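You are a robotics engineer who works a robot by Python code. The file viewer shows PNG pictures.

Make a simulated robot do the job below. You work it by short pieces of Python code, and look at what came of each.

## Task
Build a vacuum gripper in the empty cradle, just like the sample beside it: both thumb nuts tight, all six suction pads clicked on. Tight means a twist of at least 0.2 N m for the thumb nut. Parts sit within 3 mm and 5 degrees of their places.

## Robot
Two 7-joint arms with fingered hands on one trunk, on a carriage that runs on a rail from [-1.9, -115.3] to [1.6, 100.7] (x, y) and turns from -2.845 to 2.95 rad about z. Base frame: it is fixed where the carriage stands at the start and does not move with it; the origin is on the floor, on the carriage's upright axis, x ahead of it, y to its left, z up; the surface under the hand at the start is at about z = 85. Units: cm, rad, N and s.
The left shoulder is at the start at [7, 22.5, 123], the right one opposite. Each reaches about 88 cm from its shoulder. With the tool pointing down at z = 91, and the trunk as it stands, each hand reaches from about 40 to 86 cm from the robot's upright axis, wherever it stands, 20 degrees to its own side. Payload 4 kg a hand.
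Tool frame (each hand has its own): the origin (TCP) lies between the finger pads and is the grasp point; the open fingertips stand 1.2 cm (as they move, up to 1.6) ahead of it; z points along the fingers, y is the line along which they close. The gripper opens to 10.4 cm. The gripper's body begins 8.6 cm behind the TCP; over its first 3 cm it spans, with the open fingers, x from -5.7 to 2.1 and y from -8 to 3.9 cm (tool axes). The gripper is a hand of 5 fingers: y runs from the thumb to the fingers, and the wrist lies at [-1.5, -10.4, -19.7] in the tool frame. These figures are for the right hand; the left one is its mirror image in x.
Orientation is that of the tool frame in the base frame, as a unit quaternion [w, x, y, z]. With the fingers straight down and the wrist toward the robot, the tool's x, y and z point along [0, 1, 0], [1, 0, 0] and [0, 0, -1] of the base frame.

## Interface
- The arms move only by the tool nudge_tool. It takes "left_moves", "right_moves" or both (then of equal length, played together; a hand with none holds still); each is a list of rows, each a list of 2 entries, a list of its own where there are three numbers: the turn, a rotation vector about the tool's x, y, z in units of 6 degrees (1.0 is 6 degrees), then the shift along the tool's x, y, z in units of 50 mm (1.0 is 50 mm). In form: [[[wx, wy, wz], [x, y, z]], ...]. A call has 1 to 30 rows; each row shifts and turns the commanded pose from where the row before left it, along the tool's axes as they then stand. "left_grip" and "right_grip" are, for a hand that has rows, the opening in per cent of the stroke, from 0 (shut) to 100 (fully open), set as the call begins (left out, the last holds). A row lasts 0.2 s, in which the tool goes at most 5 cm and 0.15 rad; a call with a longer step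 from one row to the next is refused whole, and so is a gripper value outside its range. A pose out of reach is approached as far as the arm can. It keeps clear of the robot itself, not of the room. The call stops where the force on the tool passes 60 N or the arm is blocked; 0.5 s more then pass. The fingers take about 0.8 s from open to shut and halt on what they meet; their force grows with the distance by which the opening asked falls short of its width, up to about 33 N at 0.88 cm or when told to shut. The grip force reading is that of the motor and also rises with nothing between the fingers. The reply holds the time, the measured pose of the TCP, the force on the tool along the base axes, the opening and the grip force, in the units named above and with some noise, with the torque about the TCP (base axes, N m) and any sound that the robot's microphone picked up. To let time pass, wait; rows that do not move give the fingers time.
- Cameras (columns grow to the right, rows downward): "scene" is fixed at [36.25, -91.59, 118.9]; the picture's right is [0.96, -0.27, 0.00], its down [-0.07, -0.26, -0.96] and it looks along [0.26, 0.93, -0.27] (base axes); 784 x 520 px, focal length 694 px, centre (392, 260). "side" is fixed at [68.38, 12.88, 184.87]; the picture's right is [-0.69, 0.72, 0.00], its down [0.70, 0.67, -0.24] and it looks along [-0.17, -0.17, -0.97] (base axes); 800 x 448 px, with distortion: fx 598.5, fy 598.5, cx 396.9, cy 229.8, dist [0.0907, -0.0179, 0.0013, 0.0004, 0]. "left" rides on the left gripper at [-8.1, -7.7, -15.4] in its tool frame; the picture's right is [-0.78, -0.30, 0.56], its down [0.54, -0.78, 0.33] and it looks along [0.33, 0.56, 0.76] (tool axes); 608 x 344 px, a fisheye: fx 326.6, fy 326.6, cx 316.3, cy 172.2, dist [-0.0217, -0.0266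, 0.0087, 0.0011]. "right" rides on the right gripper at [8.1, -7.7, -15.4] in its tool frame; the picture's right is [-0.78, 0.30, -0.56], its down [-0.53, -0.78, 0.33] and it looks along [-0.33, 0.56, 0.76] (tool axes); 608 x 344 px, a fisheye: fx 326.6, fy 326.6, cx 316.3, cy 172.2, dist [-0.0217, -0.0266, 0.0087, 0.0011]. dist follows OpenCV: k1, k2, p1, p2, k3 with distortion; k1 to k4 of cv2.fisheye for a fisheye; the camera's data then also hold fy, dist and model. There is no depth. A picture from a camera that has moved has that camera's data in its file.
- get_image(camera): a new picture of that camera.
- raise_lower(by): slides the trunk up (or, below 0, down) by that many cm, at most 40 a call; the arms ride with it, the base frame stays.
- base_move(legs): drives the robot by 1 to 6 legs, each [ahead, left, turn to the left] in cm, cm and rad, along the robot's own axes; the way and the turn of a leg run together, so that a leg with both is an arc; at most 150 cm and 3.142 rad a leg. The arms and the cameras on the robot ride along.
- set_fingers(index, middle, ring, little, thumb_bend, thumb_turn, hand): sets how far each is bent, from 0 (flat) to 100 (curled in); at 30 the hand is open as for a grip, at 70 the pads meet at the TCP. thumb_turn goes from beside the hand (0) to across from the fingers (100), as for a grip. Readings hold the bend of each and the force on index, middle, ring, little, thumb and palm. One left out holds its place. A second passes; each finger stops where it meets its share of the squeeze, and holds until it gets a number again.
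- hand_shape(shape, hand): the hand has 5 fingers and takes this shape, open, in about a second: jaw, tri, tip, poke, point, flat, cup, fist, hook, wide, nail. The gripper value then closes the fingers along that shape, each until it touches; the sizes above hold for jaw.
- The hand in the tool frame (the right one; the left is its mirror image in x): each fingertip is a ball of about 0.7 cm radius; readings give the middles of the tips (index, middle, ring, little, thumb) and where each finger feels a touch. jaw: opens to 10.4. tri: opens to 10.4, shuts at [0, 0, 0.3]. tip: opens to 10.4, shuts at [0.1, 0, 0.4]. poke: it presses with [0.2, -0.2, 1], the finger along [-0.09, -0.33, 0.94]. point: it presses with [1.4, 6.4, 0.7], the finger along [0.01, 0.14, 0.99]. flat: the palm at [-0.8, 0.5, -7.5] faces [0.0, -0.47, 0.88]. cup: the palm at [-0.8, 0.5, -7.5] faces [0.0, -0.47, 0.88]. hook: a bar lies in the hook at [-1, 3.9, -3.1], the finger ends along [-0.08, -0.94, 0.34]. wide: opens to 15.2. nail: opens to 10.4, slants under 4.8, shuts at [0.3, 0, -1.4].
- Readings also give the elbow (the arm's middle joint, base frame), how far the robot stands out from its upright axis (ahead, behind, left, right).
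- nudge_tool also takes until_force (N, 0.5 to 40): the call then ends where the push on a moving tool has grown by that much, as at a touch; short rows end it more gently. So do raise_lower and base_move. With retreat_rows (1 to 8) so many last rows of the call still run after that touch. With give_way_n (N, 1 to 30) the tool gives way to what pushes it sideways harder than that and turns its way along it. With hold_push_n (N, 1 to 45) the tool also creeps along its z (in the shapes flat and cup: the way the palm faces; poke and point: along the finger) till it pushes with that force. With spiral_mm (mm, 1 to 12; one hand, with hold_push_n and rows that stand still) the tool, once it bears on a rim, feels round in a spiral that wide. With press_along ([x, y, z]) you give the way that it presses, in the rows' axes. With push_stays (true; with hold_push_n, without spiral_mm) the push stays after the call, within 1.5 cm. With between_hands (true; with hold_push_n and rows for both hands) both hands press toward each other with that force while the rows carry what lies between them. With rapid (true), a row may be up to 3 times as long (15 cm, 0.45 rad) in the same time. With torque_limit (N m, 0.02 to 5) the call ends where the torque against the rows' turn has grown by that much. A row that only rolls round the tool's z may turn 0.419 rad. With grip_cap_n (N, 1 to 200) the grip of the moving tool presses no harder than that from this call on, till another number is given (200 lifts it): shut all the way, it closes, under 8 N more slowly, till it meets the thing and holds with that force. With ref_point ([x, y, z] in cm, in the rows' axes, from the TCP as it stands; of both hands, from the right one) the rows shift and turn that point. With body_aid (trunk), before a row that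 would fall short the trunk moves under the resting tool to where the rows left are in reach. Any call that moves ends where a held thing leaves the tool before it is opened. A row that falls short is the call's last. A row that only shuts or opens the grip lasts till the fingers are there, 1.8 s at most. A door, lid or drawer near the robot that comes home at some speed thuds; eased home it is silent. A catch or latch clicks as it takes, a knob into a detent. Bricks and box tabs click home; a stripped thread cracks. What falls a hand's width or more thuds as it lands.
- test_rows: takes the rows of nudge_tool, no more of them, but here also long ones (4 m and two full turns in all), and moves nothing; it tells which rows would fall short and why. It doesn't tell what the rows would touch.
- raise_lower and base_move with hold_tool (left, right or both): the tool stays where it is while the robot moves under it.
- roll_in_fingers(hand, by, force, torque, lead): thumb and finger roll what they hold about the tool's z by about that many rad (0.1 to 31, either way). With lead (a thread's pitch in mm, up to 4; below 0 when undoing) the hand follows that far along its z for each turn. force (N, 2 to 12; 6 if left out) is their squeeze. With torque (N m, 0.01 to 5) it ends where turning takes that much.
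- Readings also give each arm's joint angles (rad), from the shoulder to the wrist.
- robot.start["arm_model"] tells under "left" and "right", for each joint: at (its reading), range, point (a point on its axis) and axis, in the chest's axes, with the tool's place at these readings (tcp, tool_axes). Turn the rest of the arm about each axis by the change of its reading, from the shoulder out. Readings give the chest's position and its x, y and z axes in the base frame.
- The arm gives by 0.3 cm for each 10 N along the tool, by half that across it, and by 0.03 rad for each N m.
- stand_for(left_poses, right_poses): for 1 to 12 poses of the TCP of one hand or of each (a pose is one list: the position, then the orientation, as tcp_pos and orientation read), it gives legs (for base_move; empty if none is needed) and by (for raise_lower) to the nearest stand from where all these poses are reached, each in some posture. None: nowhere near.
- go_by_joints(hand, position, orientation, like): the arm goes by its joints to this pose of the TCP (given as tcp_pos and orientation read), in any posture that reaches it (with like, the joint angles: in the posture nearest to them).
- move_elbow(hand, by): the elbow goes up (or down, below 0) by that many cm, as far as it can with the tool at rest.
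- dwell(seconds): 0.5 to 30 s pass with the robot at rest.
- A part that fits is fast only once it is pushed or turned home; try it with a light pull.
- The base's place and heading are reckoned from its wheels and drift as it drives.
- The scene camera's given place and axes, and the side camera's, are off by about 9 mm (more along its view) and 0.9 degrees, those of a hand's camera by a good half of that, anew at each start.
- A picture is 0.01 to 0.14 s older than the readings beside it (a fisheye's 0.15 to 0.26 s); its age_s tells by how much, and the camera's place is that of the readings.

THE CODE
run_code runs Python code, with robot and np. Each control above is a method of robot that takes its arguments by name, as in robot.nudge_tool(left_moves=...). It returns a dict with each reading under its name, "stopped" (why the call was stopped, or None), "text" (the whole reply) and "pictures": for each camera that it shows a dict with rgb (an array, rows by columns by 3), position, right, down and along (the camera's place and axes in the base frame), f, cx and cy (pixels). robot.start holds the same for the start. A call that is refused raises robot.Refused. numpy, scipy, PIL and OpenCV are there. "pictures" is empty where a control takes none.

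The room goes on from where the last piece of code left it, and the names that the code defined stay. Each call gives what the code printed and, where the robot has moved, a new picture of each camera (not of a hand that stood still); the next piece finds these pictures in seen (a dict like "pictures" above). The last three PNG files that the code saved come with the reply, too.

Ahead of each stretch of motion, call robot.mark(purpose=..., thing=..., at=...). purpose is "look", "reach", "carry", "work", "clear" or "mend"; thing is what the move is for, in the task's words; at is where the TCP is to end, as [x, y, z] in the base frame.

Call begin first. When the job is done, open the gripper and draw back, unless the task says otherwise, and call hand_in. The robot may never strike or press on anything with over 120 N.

Request:
begin()

```text
The code runs in /workdir/runs/start0.
time_s: 0.0
left_tcp_pos: [57.48, 24.63, 108.47]
left_orientation: [0.0, 0.707, 0.708, 0.0]
left_wrist_force: [-0.5, -0.1, 0.4]
left_ft_torque: [-0.02, -0.01, 0.0]
left_width: 10.36
left_gripper_force: 0.0
left_shape: jaw
left_bend: [30.0, 30.0, 30.0, 30.0, 30.0, 97.0]
left_finger forces: [0.0, 0.0, 0.1, 0.0, 0.0, 0.0]
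left_fingertips: [[-0.59, 5.8, 0.27], [1.1, 5.81, 0.42], [2.76, 6.03, 0.0], [4.26, 5.67, -1.94], [0.08, -5.89, 0.25]]
left_joint angles: [0.894, 0.672, -0.461, 1.946, 0.733, -1.806, 0.604]
left_elbow: [29.14, 43.24, 107.3]
right_tcp_pos: [53.44, -32.56, 108.5]
right_orientation: [-0.001, 0.708, 0.707, 0.0]
right_wrist_force: [0.3, -0.5, 0.4]
right_ft_torque: [-0.01, 0.0, -0.01]
right_width: 10.35
right_gripper_force: 0.0
right_shape: jaw
right_bend: [30.0, 30.0, 30.0, 30.0, 30.0, 97.0]
right_finger forces: [0.0, 0.0, 0.1, 0.0, 0.1, 0.1]
right_fingertips: [[0.63, 5.83, 0.33], [-1.12, 5.86, 0.33], [-2.81, 5.93, 0.0], [-4.29, 5.68, -1.91], [0.03, -5.97, 0.13]]
right_joint angles: [0.916, 1.119, -0.599, 2.037, -2.091, 1.52, -2.466]
right_elbow: [20.62, -52.65, 114.99]
trunk travel left (down, up): [-72.5, 21.5]
robot x, y, heading: [-0.14, -0.08, -0.0]
stands out: [65.0, 22.8, 122.9, 137.5]
chest position: [0.04, 0.0, 123.04]
chest axes: [[1.0, 0.0, 0.0], [0.0, 1.0, 0.0], [0.0, 0.0, 1.0]]
at 0 s; pictures: scene, right, left, side
```

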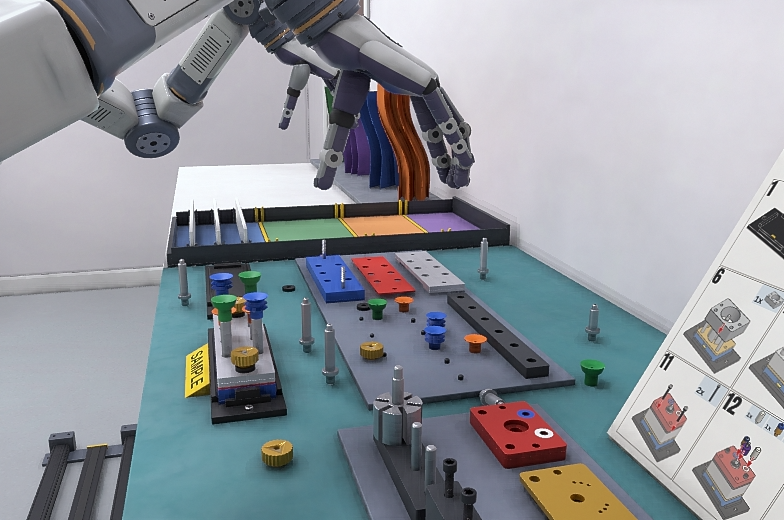

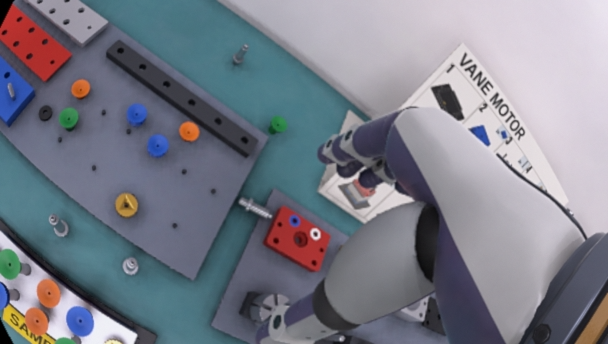

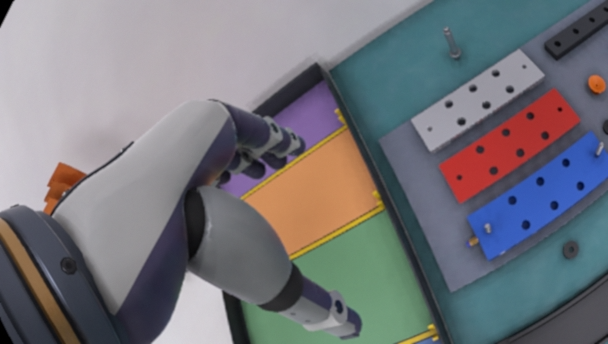

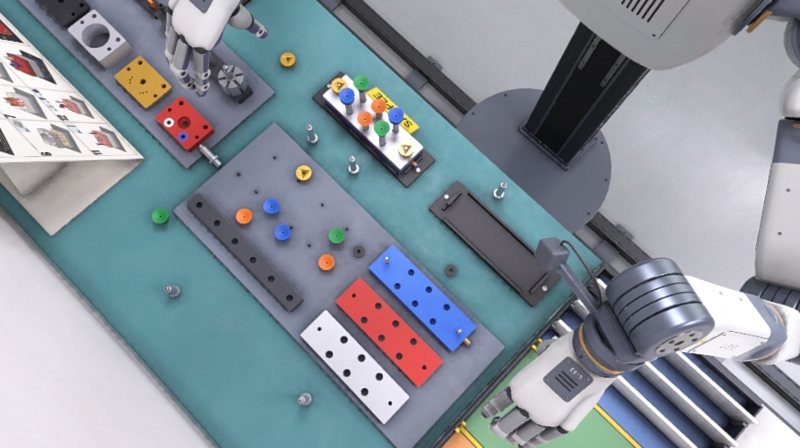

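```python
import numpy as np, cv2
from PIL import Image
print(robot.start.keys())
P=robot.start['pictures']
for k,v in P.items():
    print(k,{a:(b if a!='rgb' else b.shape) for a,b in v.items()})
    Image.fromarray(v['rgb']).save(f'start_{k}.png')
def crop(img,x0,y0,x1,y1,s,name):
    c=img[y0:y1,x0:x1]
    c=cv2.resize(c,None,fx=s,fy=s,interpolation=cv2.INTER_CUBIC)
    Image.fromarray(c).save(name)
crop(P['scene']['rgb'],160,230,400,480,5,'a.png')
crop(P['side']['rgb'],270,40,570,320,4,'b.png')
crop(P['scene']['rgb'],280,220,620,420,4,'c.png')
print(robot.start['arm_model'])
```

```text
dict_keys(['stopped', 'text', 'time_s', 'left_tcp_pos', 'left_orientation', 'left_wrist_force', 'left_ft_torque', 'left_width', 'left_gripper_force', 'left_shape', 'left_bend', 'left_finger forces', 'left_fingertips', 'left_joint angles', 'left_elbow', 'right_tcp_pos', 'right_orientation', 'right_wrist_force', 'right_ft_torque', 'right_width', 'right_gripper_force', 'right_shape', 'right_bend', 'right_finger forces', 'right_fingertips', 'right_joint angles', 'right_elbow', 'trunk travel left (down, up)', 'robot x, y, heading', 'stands out', 'chest position', 'chest axes', 'pictures', 'arm_model'])
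scene {'position': array([ 36.25, -91.59, 118.9 ]), 'right': array([ 0.9628, -0.2701,  0.    ]), 'down': array([-0.0724, -0.2581, -0.9634]), 'along': array([ 0.2603,  0.9276, -0.2681]), 'f': 694.1, 'cx': 392.0, 'cy': 260.0, 'age_s': 0.052, 'rgb': (520, 784, 3)}
right {'position': array([ 45.57, -24.3 , 123.7 ]), 'right': array([ 0.2957, -0.7766,  0.5562]), 'down': array([-0.7766, -0.5345, -0.3335]), 'along': array([ 0.5564, -0.3334, -0.7611]), 'f': 326.6, 'cx': 316.3, 'cy': 172.2, 'fy': 326.6, 'dist': array([-0.0217, -0.0266,  0.0087,  0.0011]), 'model': 'fisheye', 'age_s': 0.219, 'rgb': (344, 608, 3)}
left {'position': array([ 49.77,  16.63, 123.94]), 'right': array([-0.296 , -0.7762, -0.5566]), 'down': array([-0.7773,  0.5345, -0.3319]), 'along': array([ 0.5551,  0.3343, -0.7616]), 'f': 326.6, 'cx': 316.3, 'cy': 172.2, 'fy': 326.6, 'dist': array([-0.0217, -0.0266,  0.0087,  0.0011]), 'model': 'fisheye', 'age_s': 0.204, 'rgb': (344, 608, 3)}
side {'position': array([ 68.38,  12.88, 184.87]), 'right': array([-0.6928,  0.7211,  0.    ]), 'down': array([ 0.7003,  0.6728, -0.2387]), 'along': array([-0.1721, -0.1654, -0.9711]), 'f': 598.5, 'cx': 396.9, 'cy': 229.8, 'fy': 598.5, 'dist': array([ 0.0907, -0.0179,  0.0013,  0.0004,  0.    ]), 'model': 'radial', 'age_s': 0.025, 'rgb': (448, 800, 3)}
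{'left': {'at': [0.89361, 0.67213, -0.46007, 1.94657, 0.73217, -1.80711, 0.60441], 'range': [[-1.15192, 2.96706], [-0.40143, 2.56563], [-2.56563, 2.56563], [0.03491, 2.51327], [-2.86234, 2.86234], [-2.00713, 2.00713], [-3.00197, 3.00197]], 'point': [[7.0, 15.5, 0.0], [7.0, 22.5, 0.0], [13.22, 28.85, -5.0], [29.28, 42.98, -15.62], [36.1, 38.23, -9.3], [46.96, 26.23, 5.24], [50.26, 26.23, 0.84]], 'axis': [[0.0, -1.0, 0.0], [0.6266, 0.0, 0.7793], [-0.6098, -0.6227, 0.4903], [0.1566, -0.7011, -0.6957], [-0.499, 0.5517, -0.6683], [-0.4534, -0.8234, -0.3412], [-0.6012, -0.0002, 0.7991]], 'slides': [False, False, False, False, False, False, False], 'tcp': [57.39, 24.73, -14.49], 'tool_axes': [[-0.0009, 1.0, -0.0005], [1.0, 0.0009, -0.0008], [-0.0008, -0.0005, -1.0]]}, 'right': {'at': [0.9163, 1.11928, -0.59917, 2.03662, -2.09056, 1.51983, -2.46685], 'range': [[-1.15192, 2.96706], [-0.40143, 2.56563], [-2.56563, 2.56563], [0.03491, 2.51327], [-2.86234, 2.86234], [-2.00713, 2.00713], [-3.00197, 3.00197]], 'point': [[7.0, -15.5, 0.0], [7.0, -22.5, 0.0], [10.53, -31.68, -2.71], [20.58, -52.6, -8.34], [28.7, -47.6, -4.11], [42.92, -34.02, 5.22], [46.22, -34.02, 0.82]], 'axis': [[0.0, -1.0, 0.0], [-0.6088, 0.0, -0.7933], [0.3461, -0.8998, -0.2656], [-0.2462, -0.3603, 0.8998], [0.6534, 0.624, 0.4287], [-0.4991, 0.7808, -0.3758], [0.6018, 0.0002, -0.7987]], 'slides': [False, False, False, False, False, False, False], 'tcp': [53.36, -32.52, -14.51], 'tool_axes': [[-0.0002, 1.0, 0.0001], [1.0, 0.0002, -0.0001], [-0.0001, 0.0001, -1.0]]}}
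at 0 s; pictures: a.png, b.png, c.png
```

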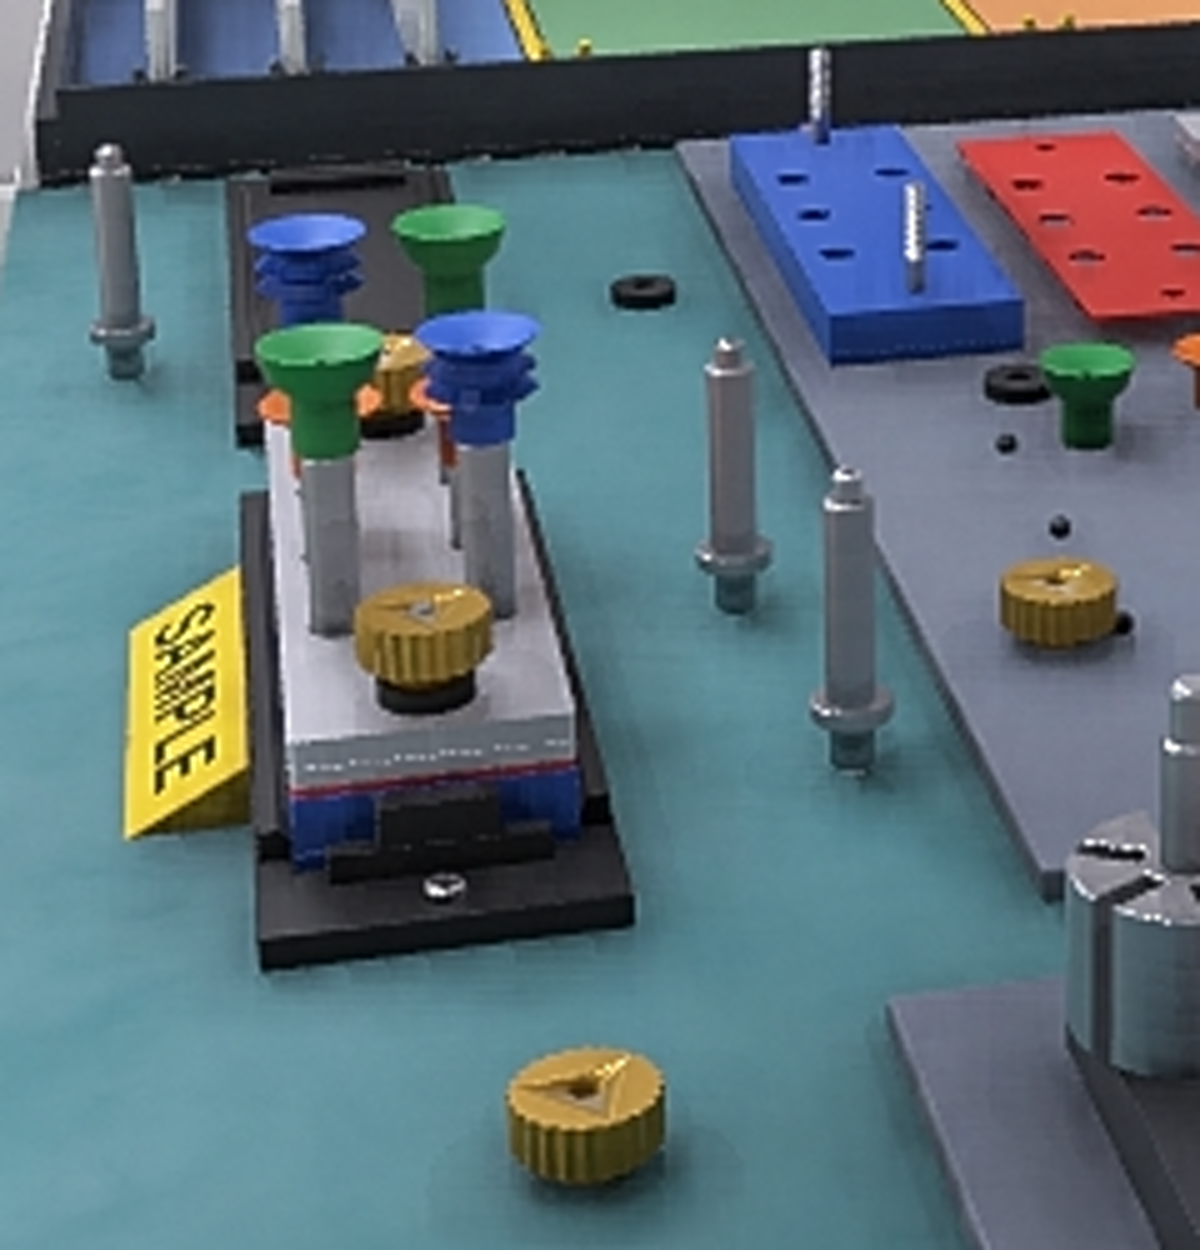

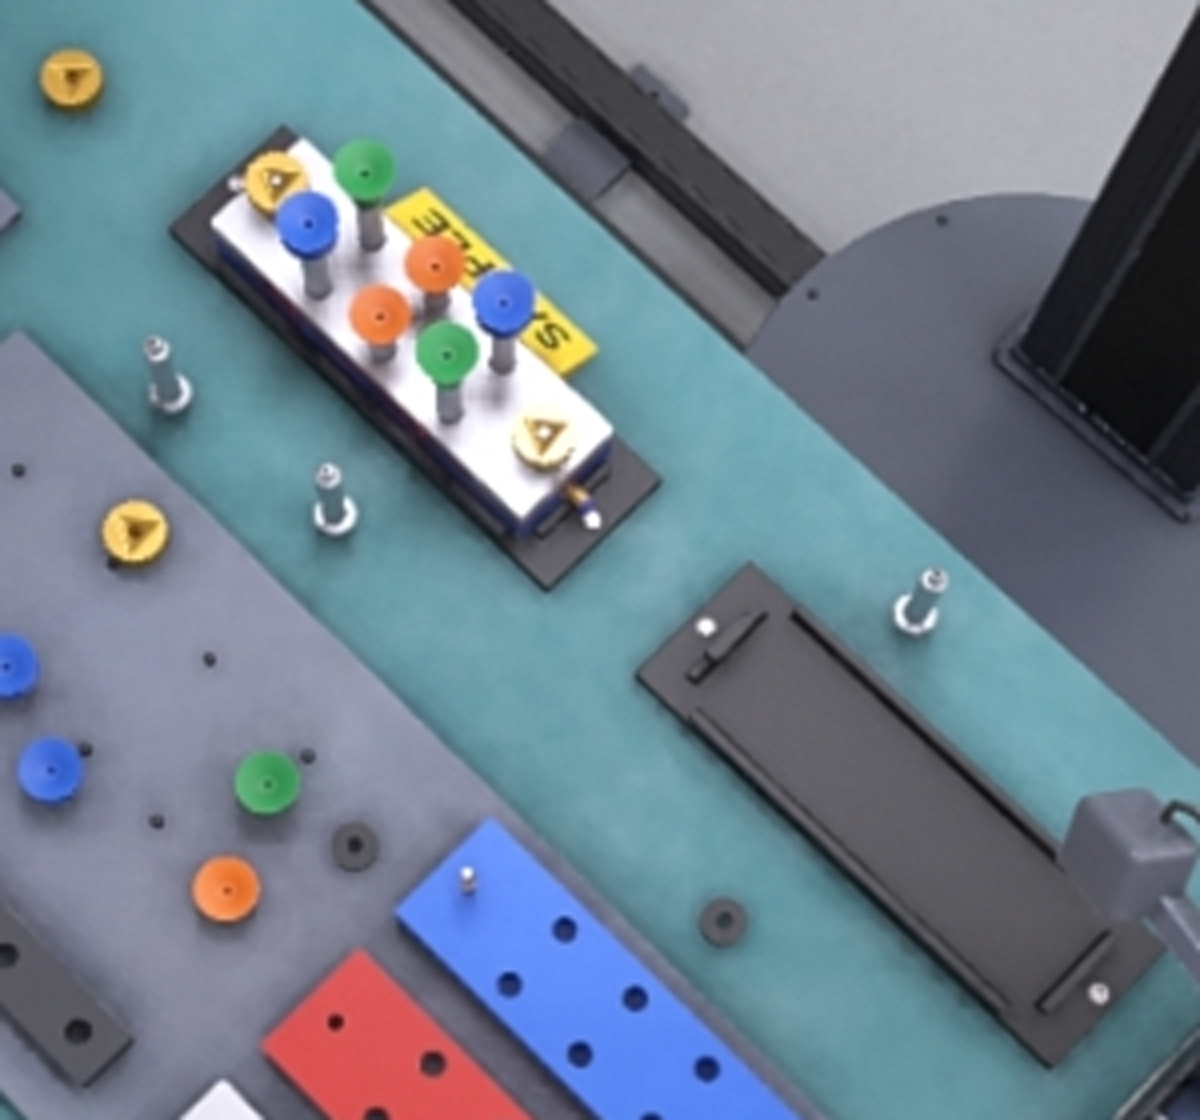

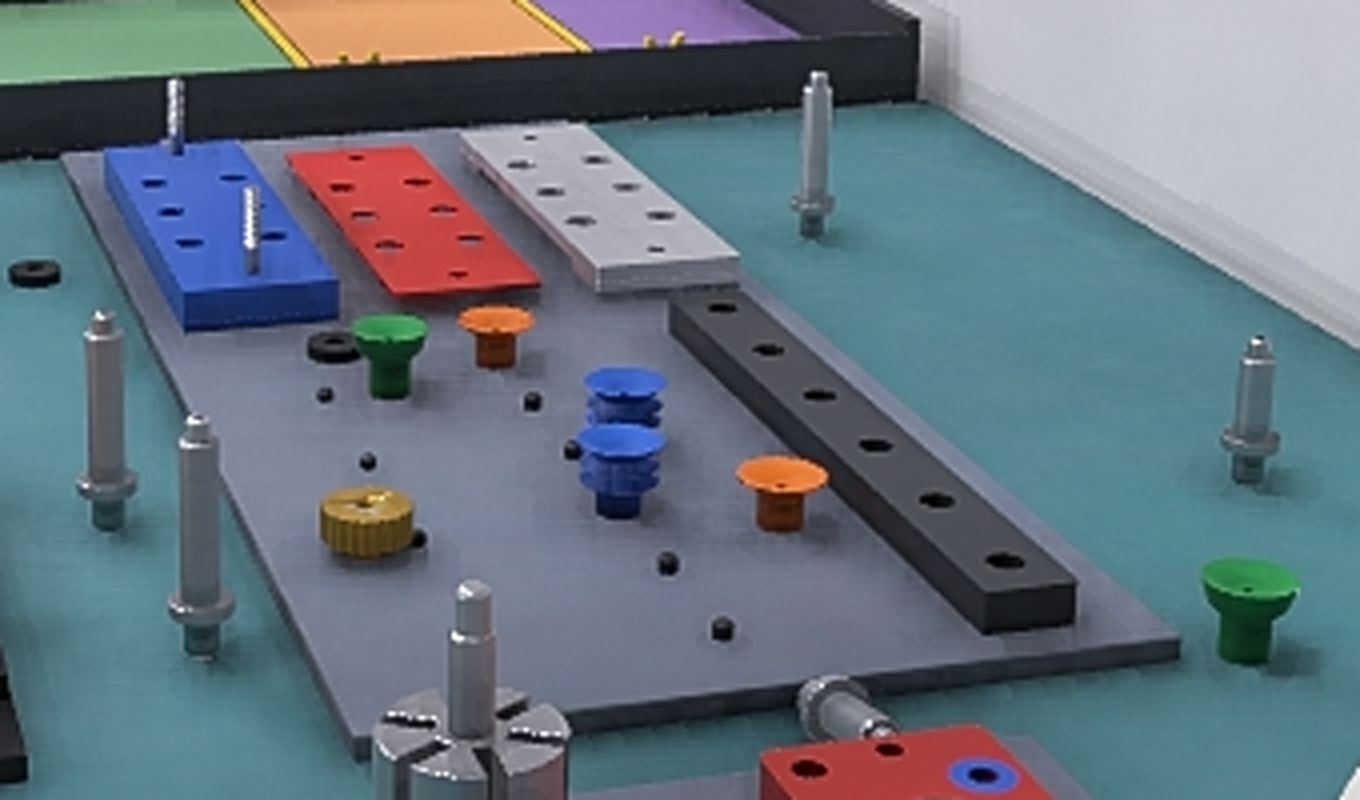

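```python
def getimg(cam):
    r=robot.get_image(camera=cam)
    return r['pictures'][cam] if 'pictures' in r else r
def avg(cam,n=8):
    ims=[getimg(cam) for i in range(n)]
    d=dict(ims[-1]); d['rgb']=np.clip(np.mean([i['rgb'].astype(float) for i in ims],0)+.5,0,255).astype(np.uint8)
    for k in ['position','right','down','along']:
        d[k]=np.mean([i[k] for i in ims],0)
    return d
A0={c:avg(c) for c in ['scene','side','left','right']}
crop(A0['right']['rgb'],0,0,340,344,4,'a.png')
crop(A0['left']['rgb'],350,0,608,344,4,'b.png')
crop(A0['side']['rgb'],130,100,510,448,3.5,'c.png')
print(robot.dwell.__doc__)
```

```text
None
at 0 s; pictures: a.png, b.png, c.png
```

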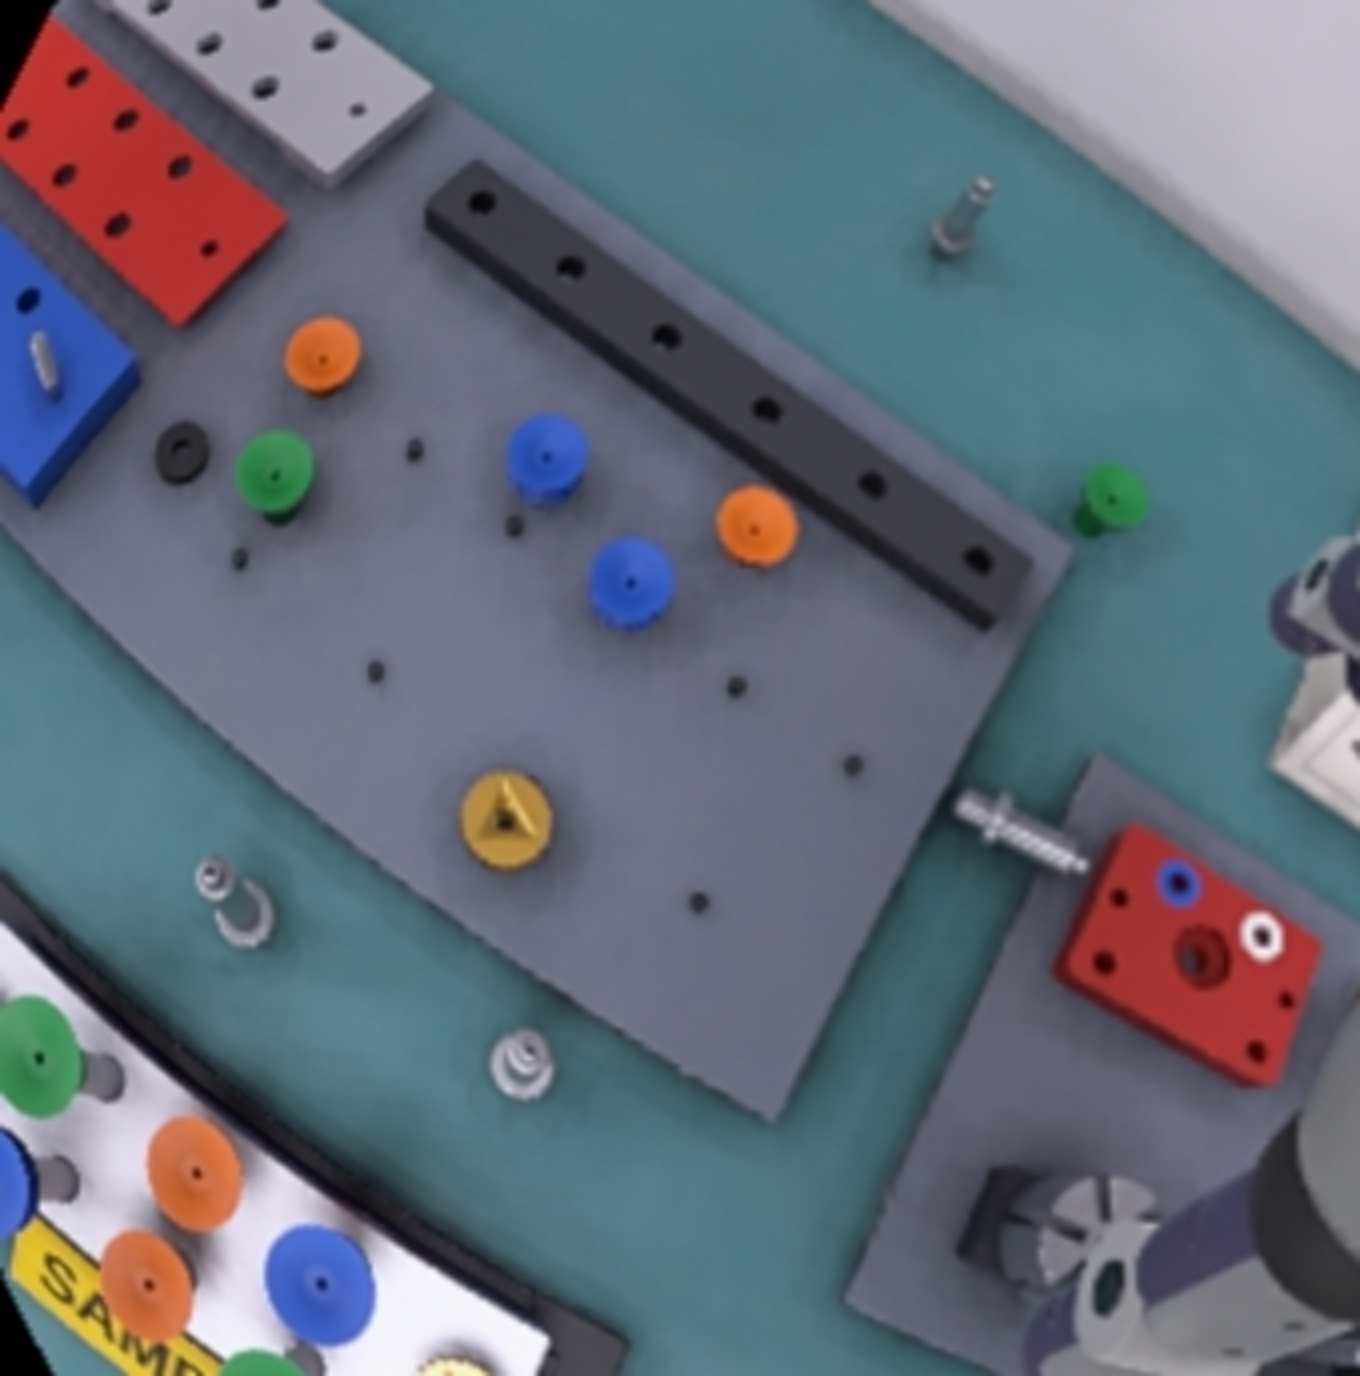

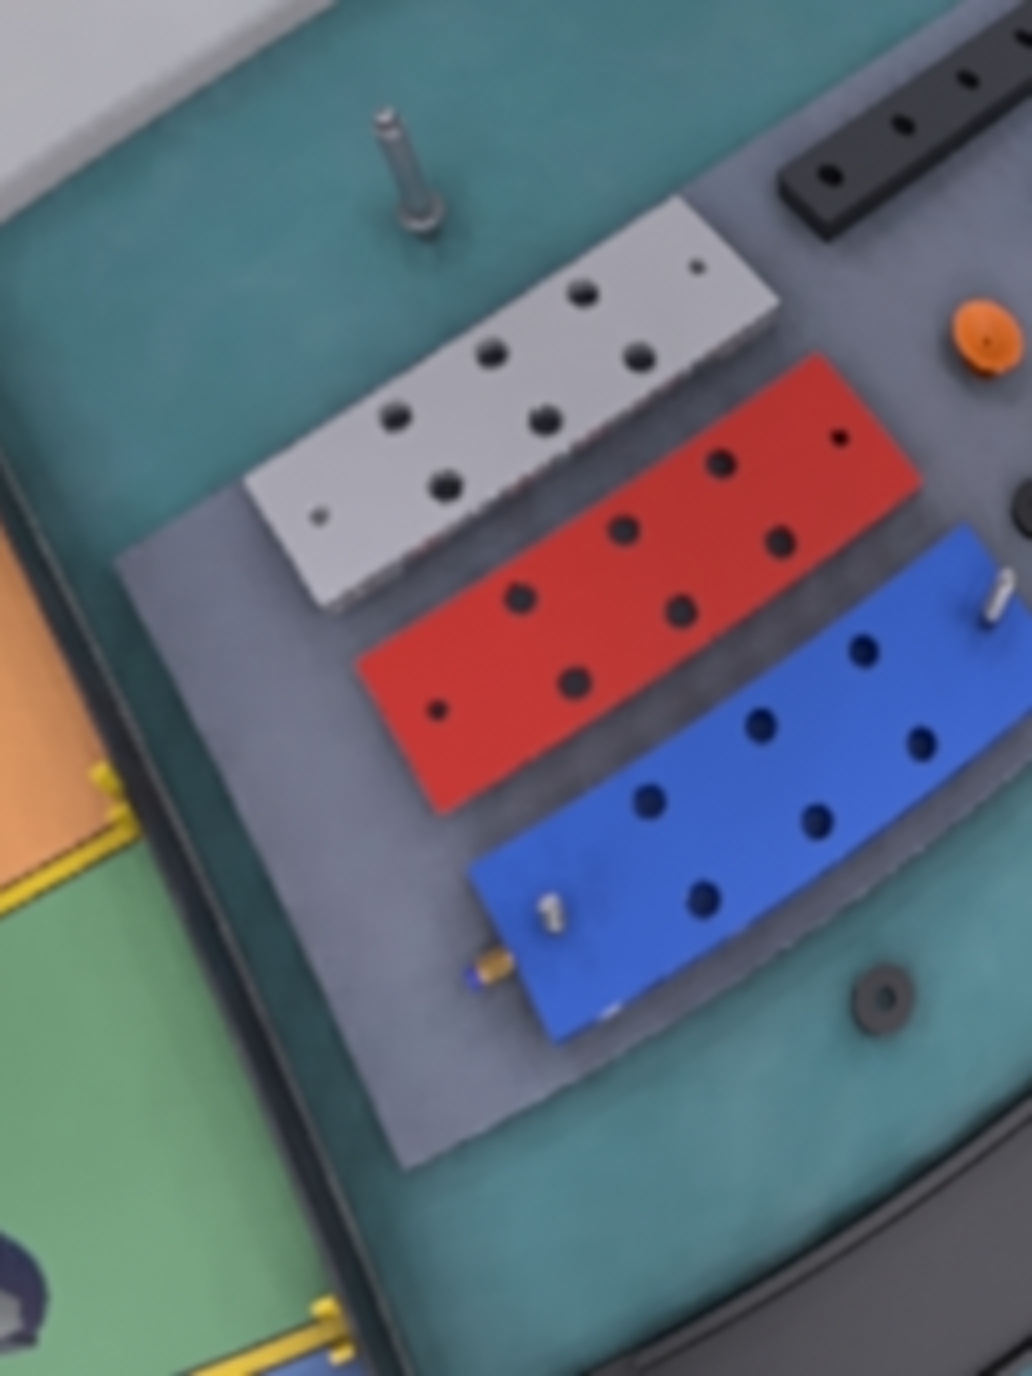

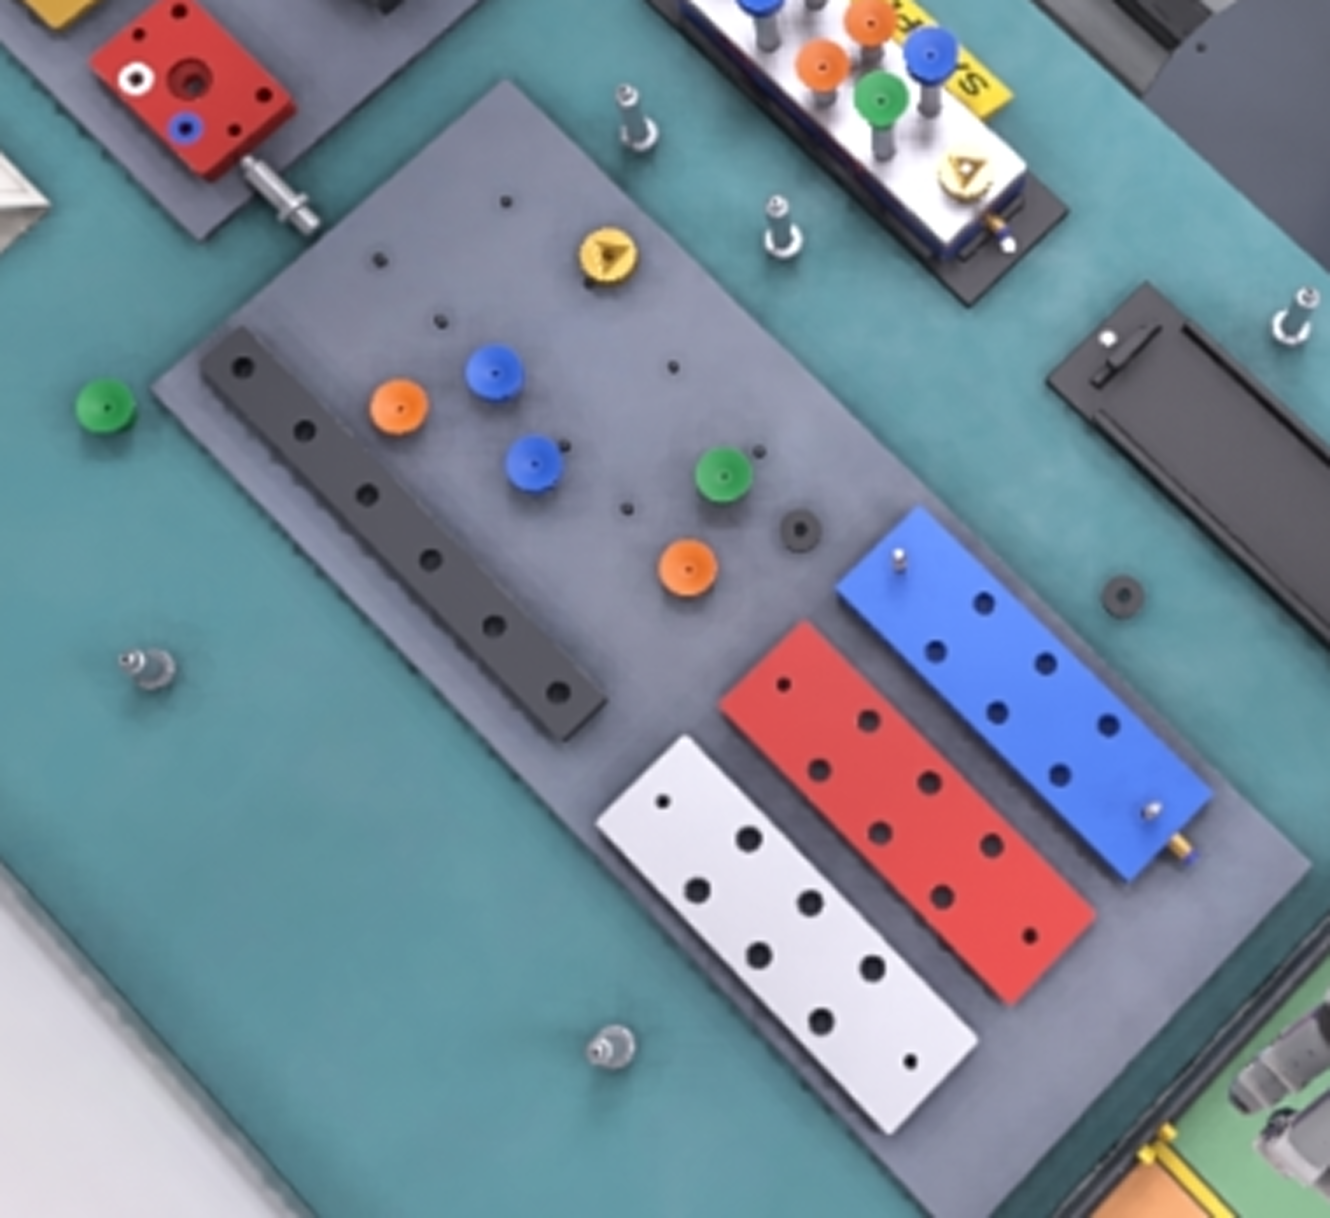

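```python
from scipy.spatial.transform import Rotation as Rot
from scipy.optimize import least_squares
np.set_printoptions(precision=3,suppress=True,linewidth=160)
def camR(c): 
    R=np.array([c['right'],c['down'],c['along']],float).T
    u,s,vt=np.linalg.svd(R); return u@vt
def proj_cam(c,Xc):
    Xc=np.atleast_2d(Xc); m=c.get('model'); f=c['f']; fy=c.get('fy',f)
    x=Xc[:,0]/Xc[:,2]; y=Xc[:,1]/Xc[:,2]
    if m=='fisheye':
        r=np.hypot(Xc[:,0],Xc[:,1])+1e-12; th=np.arctan2(r,Xc[:,2]); k=c['dist']
        td=th*(1+k[0]*th**2+k[1]*th**4+k[2]*th**6+k[3]*th**8)
        x=Xc[:,0]/r*td; y=Xc[:,1]/r*td
    elif m=='radial':
        k1,k2,p1,p2,k3=c['dist']; r2=x*x+y*y; g=1+k1*r2+k2*r2**2+k3*r2**3
        x,y=x*g+2*p1*x*y+p2*(r2+2*x*x), y*g+p1*(r2+2*y*y)+2*p2*x*y
    return np.c_[f*x+c['cx'],fy*y+c['cy']]
def proj(c,X):
    X=np.atleast_2d(np.array(X,float)); return proj_cam(c,(X-c['position'])@camR(c))
def ray(c,uv):
    uv=np.array(uv,float).reshape(-1,1,2); K=np.array([[c['f'],0,c['cx']],[0,c.get('fy',c['f']),c['cy']],[0,0,1]])
    m=c.get('model')
    if m=='fisheye': n=cv2.fisheye.undistortPoints(uv,K,np.array(c['dist'],float))
    elif m=='radial': n=cv2.undistortPoints(uv,K,np.array(c['dist'],float))
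    else: n=cv2.undistortPoints(uv,K,np.zeros(5))
    d=np.c_[n.reshape(-1,2),np.ones(len(uv))]@camR(c).T
    return d/np.linalg.norm(d,axis=1)[:,None]
def onz(c,uv,z):
    d=ray(c,uv); t=(z-c['position'][2])/d[:,2]; return (c['position']+d*t[:,None]).squeeze()
def tri(obs):
    A=np.zeros((3,3));b=np.zeros(3)
    for c,uv in obs:
        d=ray(c,uv)[0];M=np.eye(3)-np.outer(d,d);A+=M;b+=M@c['position']
    X=np.linalg.solve(A,b)
    r=least_squares(lambda X:np.concatenate([proj(c,X)[0]-uv for c,uv in obs]),X)
    return r.x,r.fun
def un(x0,y0,s): return lambda X,Y:np.array([x0+(X+.5)/s-.5,y0+(Y+.5)/s-.5])
def blob(img,uv,rad,sign=-1,it=3,ch=None):
    g=img.astype(float); g=g.mean(2) if ch is None else g[...,ch]
    uv=np.array(uv,float); S=4
    for _ in range(it):
        n=int(np.ceil(rad*S*1.3)); xs=np.arange(-n,n+1)/S
        gx,gy=np.meshgrid(xs,xs)
        p=cv2.remap(g.astype(np.float32),(gx+uv[0]).astype(np.float32),(gy+uv[1]).astype(np.float32),cv2.INTER_CUBIC)*sign
        rr=np.hypot(gx,gy); bg=np.median(p[(rr>rad)&(rr<rad*1.3)]); pk=np.percentile(p[rr<rad],97)
        w=np.clip((p-bg)/(pk-bg+1e-9),0,1); w=np.clip((w-.25)/.35,0,1)*(rr<rad)
        uv=uv+np.array([(w*gx).sum(),(w*gy).sum()])/w.sum()
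    return uv
F={}
def add(cam,u,d,rad,ch=None):
    for k,p in d.items():
        q=u(*p); 
        if rad: q=blob(A0[cam]['rgb'],q,rad,ch=ch)
        F.setdefault(k,{})[cam]=q
def L(n,ps): return {f'{n}{i}':p for i,p in enumerate(ps) if p is not None}
u=un(130,100,3.5)
add('side',u,{**L('rn',[(868,720),(929,783),(991,846)]),**L('rf',[(819,770),(880,833),(942,897)]),**L('rs',[(783,684),(1030,936)])},5,0)
add('side',u,{**L('gn',[(749,838),(810,903),(872,968)]),**L('gf',[(697,890),(758,955),(820,1021)]),**L('gs',[(663,801),(910,1061)]),
 **L('bn',[(984,603),(1045,663),(1108,724)]),**L('bf',[(935,651),(997,713),(1060,775)]),**L('bar',[(242,367),(304,431),(367,495),(430,560),(494,626),(558,692)])},4.6,2)
add('side',u,{'G1':(106,407),'O1':(400,408),'B1':(495,373),'B2':(534,464),'G2':(724,476),'O2':(688,569),'sOn':(871,22),'sOf':(822,68),'sBn':(931,55),'sGf':(881,100),'W1':(800,529),'W2':(1123,594)},2)
add('side',u,L('peg',[(506,201),(379,260),(441,321),(673,367),None,(628,509),(759,452)]),3)
add('side',un(270,40,4),{'sBf':(308,224),'sGn':(365,174)},2)
u=un(0,0,4)
add('right',u,{**L('rn',[(117,225),(64,176),None]),**L('rf',[(179,167),(126,120),(78,77)]),**L('rs',[(209,248)])},5,0)
add('right',u,{**L('gn',[(265,88),(209,43)]),**L('gf',[(324,40)]),**L('gs',[(357,109)]),**L('bar',[(978,560),(872,484),(767,409),(667,336),(571,267),(482,202)])},5,2)
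add('right',u,{'G1':(1111,499),'O1':(754,529),'B1':(631,582),'B2':(546,457),'G2':(275,475),'O2':(323,359),'sGf':(39,1058),'sOf':(196,1173),'sOn':(148,1284),'sBf':(321,1283),'W1':(181,445)},2.3)
add('right',u,L('peg',[(699,902),(853,765),(737,686),(376,671),None,(415,450),(240,558)]),4)
u=un(350,0,4)
add('left',u,{**L('rn',[(780,542),(681,611),(575,683)]),**L('rf',[(721,463),(623,529),(520,598)]),**L('rs',[(840,438),(437,710)])},5.5,0)
add('left',u,{**L('gn',[(639,357),(545,420),(446,486)]),**L('gf',[(582,293),(491,353),(395,416)]),**L('gs',[(697,267),(319,516)]),**L('bn',[(921,744),(817,821),(703,899)]),**L('bf',[(863,650),(761,725),(649,801)]),**L('bar',[None,None,None,(967,78),(903,124),(830,175)])},5.3,2)
add('left',u,{'O2':(987,342)},2)
u=un(280,220,4)
add('scene',u,{**L('rn',[(388,244),(363,215),(341,187)]),**L('rf',[(469,238),(442,209),(417,182)]),**L('rs',[(458,274),(356,157)])},4.5,0)
add('scene',u,{**L('bn',[(189,242),(171,211),(153,183)]),**L('bf',[None,None,(233,178)]),**L('gn',[(581,220),(550,191),(521,164)]),**L('gf',[(660,215),(626,187),(595,160)]),**L('gs',[(656,249),(530,138)])},4.3,2)
add('scene',u,L('bar',[(1004,561),(936,500),(876,445),(819,395),(768,350),(722,307)]),5,2)
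add('scene',u,L('peg',[(722,628),(667,562),None,(367,461),None,(532,401),(325,395)]),3.5)
for k,v in F.items():
    if len(v)>1:
        X,r=tri([(A0[c],uv) for c,uv in v.items()]); print(k,list(v),X,np.round(r,1))
```

```text
rn0 ['side', 'right', 'left', 'scene'] [61.547  3.783 87.973] [ 7.8  0.1  2.3 -3.3  4.8  1.1  5.8  1.7]
rn1 ['side', 'right', 'left', 'scene'] [61.643  7.726 88.003] [ 7.7 -0.1  2.1 -3.4  4.7  1.4  6.4  1.6]
rn2 ['side', 'left', 'scene'] [61.889 11.691 88.254] [ 7.   0.6  3.5 -0.   7.1 -0.1]
rf0 ['side', 'right', 'left', 'scene'] [64.698  3.736 87.988] [ 8.1 -0.   2.4 -3.4  4.6  0.8  5.7  1.6]
rf1 ['side', 'right', 'left', 'scene'] [64.808  7.673 88.   ] [ 7.9 -0.1  2.2 -3.5  4.4  1.   6.   1.6]
rf2 ['side', 'right', 'left', 'scene'] [64.901 11.605 88.026] [ 7.6 -0.3  2.1 -3.5  4.2  1.2  6.3  1.3]
rs0 ['side', 'right', 'left', 'scene'] [63.134 -0.248 87.461] [ 7.7  0.7  3.6 -1.2  4.4  1.8  5.8 -0.6]
rs1 ['side', 'left', 'scene'] [63.34  15.588 89.423] [ 8.3 -0.9  2.2 -1.7  6.6  0.8]
gn0 ['side', 'right', 'left', 'scene'] [69.039  3.65  88.354] [ 8.5 -0.2  2.4 -3.5  4.2  0.5  5.9  1.5]
gn1 ['side', 'right', 'left', 'scene'] [69.143  7.581 88.377] [ 8.2 -0.4  2.3 -3.6  4.   0.6  6.   1.5]
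gn2 ['side', 'left', 'scene'] [69.331 11.536 88.683] [ 7.6 -0.   2.9 -0.8  7.1 -0.3]
gf0 ['side', 'right', 'left', 'scene'] [72.204  3.589 88.332] [ 8.7 -0.3  2.7 -3.5  3.8  0.1  5.7  1.5]
gf1 ['side', 'left', 'scene'] [72.405  7.538 88.611] [ 7.9  0.   2.7 -1.2  6.9 -0.1]
gf2 ['side', 'left', 'scene'] [72.489 11.46  88.667] [ 7.7 -0.2  2.6 -1.2  6.9 -0.2]
gs0 ['side', 'right', 'left', 'scene'] [70.66  -0.367 87.946] [ 8.2  0.4  3.4 -1.7  4.   1.3  5.9 -0.5]
gs1 ['side', 'left', 'scene'] [70.784 15.412 89.532] [ 8.3 -1.1  1.6 -2.5  6.2  1. ]
bn0 ['side', 'left', 'scene'] [54.238  3.959 88.75 ] [6.9 1.2 4.4 0.3 7.  0.8]
bn1 ['side', 'left', 'scene'] [54.345  7.914 88.816] [6.7 1.2 4.2 0.6 7.2 0.6]
bn2 ['side', 'left', 'scene'] [54.435 11.838 88.89 ] [6.5 1.  3.9 0.8 7.5 0.3]
bf0 ['side', 'left'] [58.097  3.1   86.1  ] [0.4 3.2 2.7 0. ]
bf1 ['side', 'left'] [58.171  7.305 86.345] [ 1.   3.6  2.9 -0.2]
bf2 ['side', 'left', 'scene'] [57.585 11.778 88.914] [6.7 0.9 3.7 0.4 7.2 0.1]
bar0 ['side', 'right', 'scene'] [ 69.694 -29.1    88.441] [10.5 -0.5  5.1 -1.2  3.3  0.2]
bar1 ['side', 'right', 'scene'] [ 69.766 -24.774  88.464] [10.3 -0.9  4.8 -1.2  3.4  0.2]
bar2 ['side', 'right', 'scene'] [ 69.829 -20.45   88.486] [10.  -1.3  4.7 -1.2  3.4  0.3]
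bar3 ['side', 'right', 'left', 'scene'] [ 70.149 -15.909  88.318] [ 9.8  0.5  3.5 -2.5  4.2 -0.5  4.6  1. ]
bar4 ['side', 'right', 'left', 'scene'] [ 70.255 -11.57   88.322] [ 9.5  0.4  3.3 -2.8  4.3 -0.3  4.9  1.2]
bar5 ['side', 'right', 'left', 'scene'] [70.358 -7.229 88.348] [ 9.3  0.2  3.1 -3.1  4.4 -0.1  5.1  1.4]
G1 ['side', 'right'] [ 76.499 -32.957  86.546] [6.1 3.8 6.8 0.8]
O1 ['side', 'right'] [ 66.485 -22.621  87.475] [ 7.9  1.8  6.5 -0.4]
B1 ['side', 'right'] [ 62.082 -20.386  88.53 ] [ 8.   0.9  6.  -0.8]
B2 ['side', 'right'] [ 63.847 -15.91   88.599] [ 7.7  0.4  5.9 -0.8]
G2 ['side', 'right'] [58.057 -9.277 88.978] [ 6.6 -1.2  5.1 -1.2]
O2 ['side', 'right', 'left'] [62.654 -7.256 87.514] [ 6.5  2.1  5.8 -1.3  3.   0.4]
sOn ['side', 'right'] [ 38.915 -18.73   95.219] [ 3.8 -3.   2.1 -2.1]
sOf ['side', 'right'] [ 41.8   -18.789  94.926] [ 4.9 -2.9  2.8 -2.2]
sGf ['side', 'right'] [ 41.83  -15.05   97.112] [ 4.5 -3.1  2.7 -2. ]
W1 ['side', 'right'] [57.331 -5.26  87.817] [ 5.9 -1.5  4.9 -1.2]
peg0 ['side', 'right', 'scene'] [ 58.473 -27.687  86.413] [ -6.7  10.6  21.5 -17.4 -29.4   6.9]
peg1 ['side', 'right', 'scene'] [ 60.699 -28.394  89.107] [13.4 -5.4  2.3 -1.6  6.9  0.4]
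peg2 ['side', 'right'] [ 62.1   -24.788  86.532] [ 8.   1.6  6.2 -0.7]
peg3 ['side', 'right', 'scene'] [ 55.506 -15.125  87.505] [ 8.4 -2.   3.7 -0.3  3.  -0.3]
peg5 ['side', 'right', 'scene'] [ 61.856 -11.759  87.527] [ 8.5 -2.7  3.6 -1.1  3.3  0.3]
peg6 ['side', 'right', 'scene'] [55.648 -9.323 87.571] [ 7.8 -2.9  3.1 -0.4  3.6 -0.1]
sBf ['side', 'right'] [ 41.773 -22.456  97.933] [ 5.5 -3.1  2.6 -2.3]
at 0 s; pictures: none, as the robot has not moved
```

```python
F['peg2']['scene']=F['peg1']['scene']; F['peg1']['scene']=F['peg0'].pop('scene')
for k in ['W1']: F.pop(k)
cams=['scene','side','left','right']
def adj(c,p):
    d=dict(c); R=camR(c); R2=R@Rot.from_rotvec(p[3:6]).as_matrix()
    d['position']=c['position']+R@p[:3]; d['right'],d['down'],d['along']=R2.T; return d
keys=[k for k in F if len(F[k])>1]
X0=np.array([tri([(A0[c],uv) for c,uv in F[k].items()])[0] for k in keys])
groups=[[k for k in keys if k[:2] in g] for g in [('rn','rf','rs'),('gn','gf','gs'),('bn','bf'),('ba',),('pe',)]]
def res(p):
    C={c:adj(A0[c],p[6*i:6*i+6]) for i,c in enumerate(cams)}; X=dict(zip(keys,p[24:].reshape(-1,3))); r=[]
    for c in cams:
        ks=[k for k in keys if c in F[k]]
        r+=list(((proj(C[c],[X[k] for k in ks])-[F[k][c] for k in ks])/0.25).ravel())
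    for i,c in enumerate(cams):
        s=1 if i<2 else .55
        r+=list(p[6*i:6*i+3]/(np.array([.45,.45,.7])*s))+list(p[6*i+3:6*i+6]/(np.radians(.55)*s))
    for g in groups:
        z=np.array([X[k][2] for k in g]); r+=list((z-z.mean())/.02)
    return np.array(r)
s=least_squares(res,np.r_[np.zeros(24),X0.ravel()],loss='soft_l1')
pc=s.x[:24].reshape(4,6); print(pc[:,:3],np.degrees(pc[:,3:]))
C0={c:adj(A0[c],pc[i]) for i,c in enumerate(cams)}; X=dict(zip(keys,s.x[24:].reshape(-1,3)))
for k in keys: print(k,X[k],np.round(np.concatenate([proj(C0[c],X[k])[0]-F[k][c] for c in F[k]]),1))
```

```text
[[-0.632 -0.115 -0.125]
 [-0.144  0.669  0.885]
 [ 0.013  0.382 -0.159]
 [ 0.475 -0.135  0.302]] [[-0.478  0.912 -0.16 ]
 [ 0.192  0.773 -0.065]
 [-0.028  0.501 -0.229]
 [ 0.2    0.041 -0.049]]
rn0 [61.715  3.824 87.403] [-0.1 -0.  -0.   0.  -0.1  0.  -0.   0.1]
rn1 [61.802  7.79  87.401] [ 0.  -0.  -0.   0.   0.   0.1  0.4 -0. ]
rn2 [61.892 11.749 87.392] [-0.1  0.   0.  -0.  -0.1 -0.2]
rf0 [64.888  3.762 87.404] [-0.1  0.   0.   0.  -0.1 -0.  -0.1  0.1]
rf1 [64.985  7.725 87.397] [-0.   0.  -0.1 -0.   0.  -0.  -0.   0. ]
rf2 [65.07  11.693 87.393] [-0.   0.  -0.1  0.   0.   0.   0.  -0.2]
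rs0 [63.232 -0.176 87.384] [-0.1 -0.   0.1  0.  -0.1 -0.1 -0.5 -5.3]
rs1 [63.552 15.695 87.41 ] [ 0.1 -0.1 -0.   0.1  0.5  7.1]
gn0 [69.252  3.663 87.769] [ 0.  -0.  -0.1 -0.1  0.1  0.   0.1  0.1]
gn1 [69.349  7.622 87.765] [-0.   0.  -0.1 -0.1  0.1 -0.  -0.   0.1]
gn2 [69.421 11.603 87.768] [ 0.1 -0.   0.1  0.   0.2 -0. ]
gf0 [72.423  3.593 87.761] [ 0.  -0.   0.  -0.1  0.  -0.1 -0.2  0. ]
gf1 [72.499  7.566 87.765] [ 0.1 -0.1 -0.   0.   0.1 -0. ]
gf2 [72.597 11.534 87.764] [ 0.1  0.   0.  -0.1 -0.   0. ]
gs0 [70.788 -0.339 87.759] [-0.2  0.1  0.1  0.1 -0.   0.  -0.4 -4.3]
gs1 [71.087 15.535 87.78 ] [0.1 0.1 0.1 0.1 0.3 5.8]
bn0 [54.181  3.967 88.08 ] [-0.  -0.  -0.  -0.  -0.1  0. ]
bn1 [54.272  7.938 88.08 ] [-0.1  0.1 -0.  -0.  -0.1  0. ]
bn2 [54.351 11.899 88.079] [-0.1 -0.  -0.   0.  -0.1 -0. ]
bf0 [57.356  3.901 88.08 ] [-0.  0.  0.  0.]
bf1 [57.447  7.869 88.081] [-0.1  0.1  0.   0.1]
bf2 [57.535 11.834 88.076] [-0.1  0.  -0.  -0.  -0.1 -0.1]
bar0 [ 70.133 -29.041  87.813] [ 0.   0.1  0.1  0.  -0.  -0. ]
bar1 [ 70.231 -24.686  87.812] [ 0.   0.1  0.   0.1  0.  -0.1]
bar2 [ 70.319 -20.32   87.81 ] [ 0.1  0.1  0.1  0.1 -0.  -0.1]
bar3 [ 70.415 -15.973  87.813] [-0.1  0.1 -0.   0.2 -0.  -0.   0.  -0.1]
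bar4 [ 70.511 -11.622  87.812] [-0.   0.1 -0.   0.2  0.  -0.   0.  -0.1]
bar5 [70.605 -7.266 87.817] [-0.   0.2  0.1 -0.   0.1  0.  -0.1  0.1]
G1 [ 75.746 -32.132  87.517] [0. 0. 0. 0.]
O1 [ 66.4   -22.322  87.672] [ 0.2  0.   0.1 -0. ]
B1 [ 62.189 -20.168  88.384] [ 0.  0.  0. -0.]
B2 [ 63.95  -15.646  88.425] [-0. -0. -0.  0.]
G2 [58.262 -8.888 88.41 ] [-0.1  0.  -0.1  0. ]
O2 [62.464 -7.087 87.664] [-0.   0.  -0.1  0.1 -0.1 -0.1]
sOn [ 38.436 -18.491  92.572] [-0.  0. -0.  0.]
sOf [ 41.613 -18.573  92.602] [-0.  0. -0.  0.]
sGf [ 41.705 -14.608  95.211] [ 0.1 -0.1  0.1 -0. ]
peg0 [ 55.694 -26.759  86.685] [-0.  -0.2 -0.  -0.1]
peg1 [ 61.998 -28.88   86.695] [ 0.1 -0.1 -0.  -0.1  0.1  0.2]
peg2 [ 62.102 -24.513  86.693] [ 0.1 -0.2  0.  -0.3 -0.   0.2]
peg3 [ 55.959 -14.897  86.68 ] [ 0.  -0.1 -0.  -0.   0.1 -0.1]
peg5 [ 62.38  -11.462  86.69 ] [ 0.  -0.1 -0.  -0.2 -0.   0.2]
peg6 [56.118 -8.956 86.683] [ 0.1 -0.2 -0.1 -0.   0.2 -0. ]
sBf [ 41.527 -22.531  95.192] [ 0. -0.  0. -0.]
at 0 s; pictures: none, as the robot has not moved
```

```python
for k in ['rs0','rs1','gs0','gs1']: F[k].pop('scene')
s=least_squares(res,s.x,loss='soft_l1')
pc=s.x[:24].reshape(4,6); C0={c:adj(A0[c],pc[i]) for i,c in enumerate(cams)}; X=dict(zip(keys,s.x[24:].reshape(-1,3)))
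print(pc[:,:3],np.degrees(pc[:,3:]))
for k in ['rs0','rs1','gs0','gs1','bn0','bf2']: print(k,X[k])
def ortho(c,x0,x1,y0,y1,z,ppc=40,grid=1,gain=1,gam=1):
    # picture up = +x, picture left = +y
    W=int((y1-y0)*ppc);H=int((x1-x0)*ppc)
    ys=y1-(np.arange(W)+.5)/ppc; xs=x1-(np.arange(H)+.5)/ppc
    Y,Xx=np.meshgrid(ys,xs); uv=proj(c,np.c_[Xx.ravel(),Y.ravel(),np.full(Xx.size,z)]).reshape(H,W,2).astype(np.float32)
    im=cv2.remap(c['rgb'],uv[...,0],uv[...,1],cv2.INTER_CUBIC)
    im=np.clip(255*(im/255.*gain)**gam,0,255).astype(np.uint8)
    if grid:
        for x in np.arange(np.ceil(x0/grid)*grid,x1,grid):
            r=int((x1-x)*ppc); cv2.line(im,(0,r),(10,r),(255,255,0),1); cv2.putText(im,f'{x:g}',(12,r+4),0,.4,(255,255,0),1)
            for y in np.arange(np.ceil(y0/grid)*grid,y1,grid): cv2.circle(im,(int((y1-y)*ppc),r),1,(255,255,0),-1)
        for y in np.arange(np.ceil(y0/grid)*grid,y1,grid):
            q=int((y1-y)*ppc); cv2.putText(im,f'{y:g}',(q-8,12),0,.4,(255,255,0),1)
    return im
def save(im,n): Image.fromarray(im).save(n)
save(ortho(C0['side'],32,48,-8,22,86.5,45,gam=.6),'a.png')
save(ortho(C0['side'],50,76,-5,21,87.7,45),'b.png')
def zoom(c,x0,y0,x1,y1,s,gam=1,ticks=10):
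    im=cv2.resize(c['rgb'][y0:y1,x0:x1],None,fx=s,fy=s,interpolation=cv2.INTER_CUBIC)
    im=np.clip(255*(im/255.)**gam,0,255).astype(np.uint8)
    return im
save(zoom(C0['scene'],170,250,310,430,8,.7),'c.png')
```

```text
[[-0.575 -0.011 -0.063]
 [-0.101  0.723  0.87 ]
 [ 0.009  0.325 -0.227]
 [ 0.548 -0.147  0.274]] [[-0.365  0.887 -0.167]
 [ 0.223  0.744 -0.055]
 [-0.014  0.432 -0.191]
 [ 0.226 -0.024 -0.012]]
rs0 [63.228 -0.157 87.508]
rs1 [63.583 15.68  87.51 ]
gs0 [70.773 -0.318 87.886]
gs1 [71.11  15.518 87.885]
bn0 [54.202  3.974 88.185]
bf2 [57.554 11.832 88.186]
at 0 s; pictures: a.png, b.png, c.png
```

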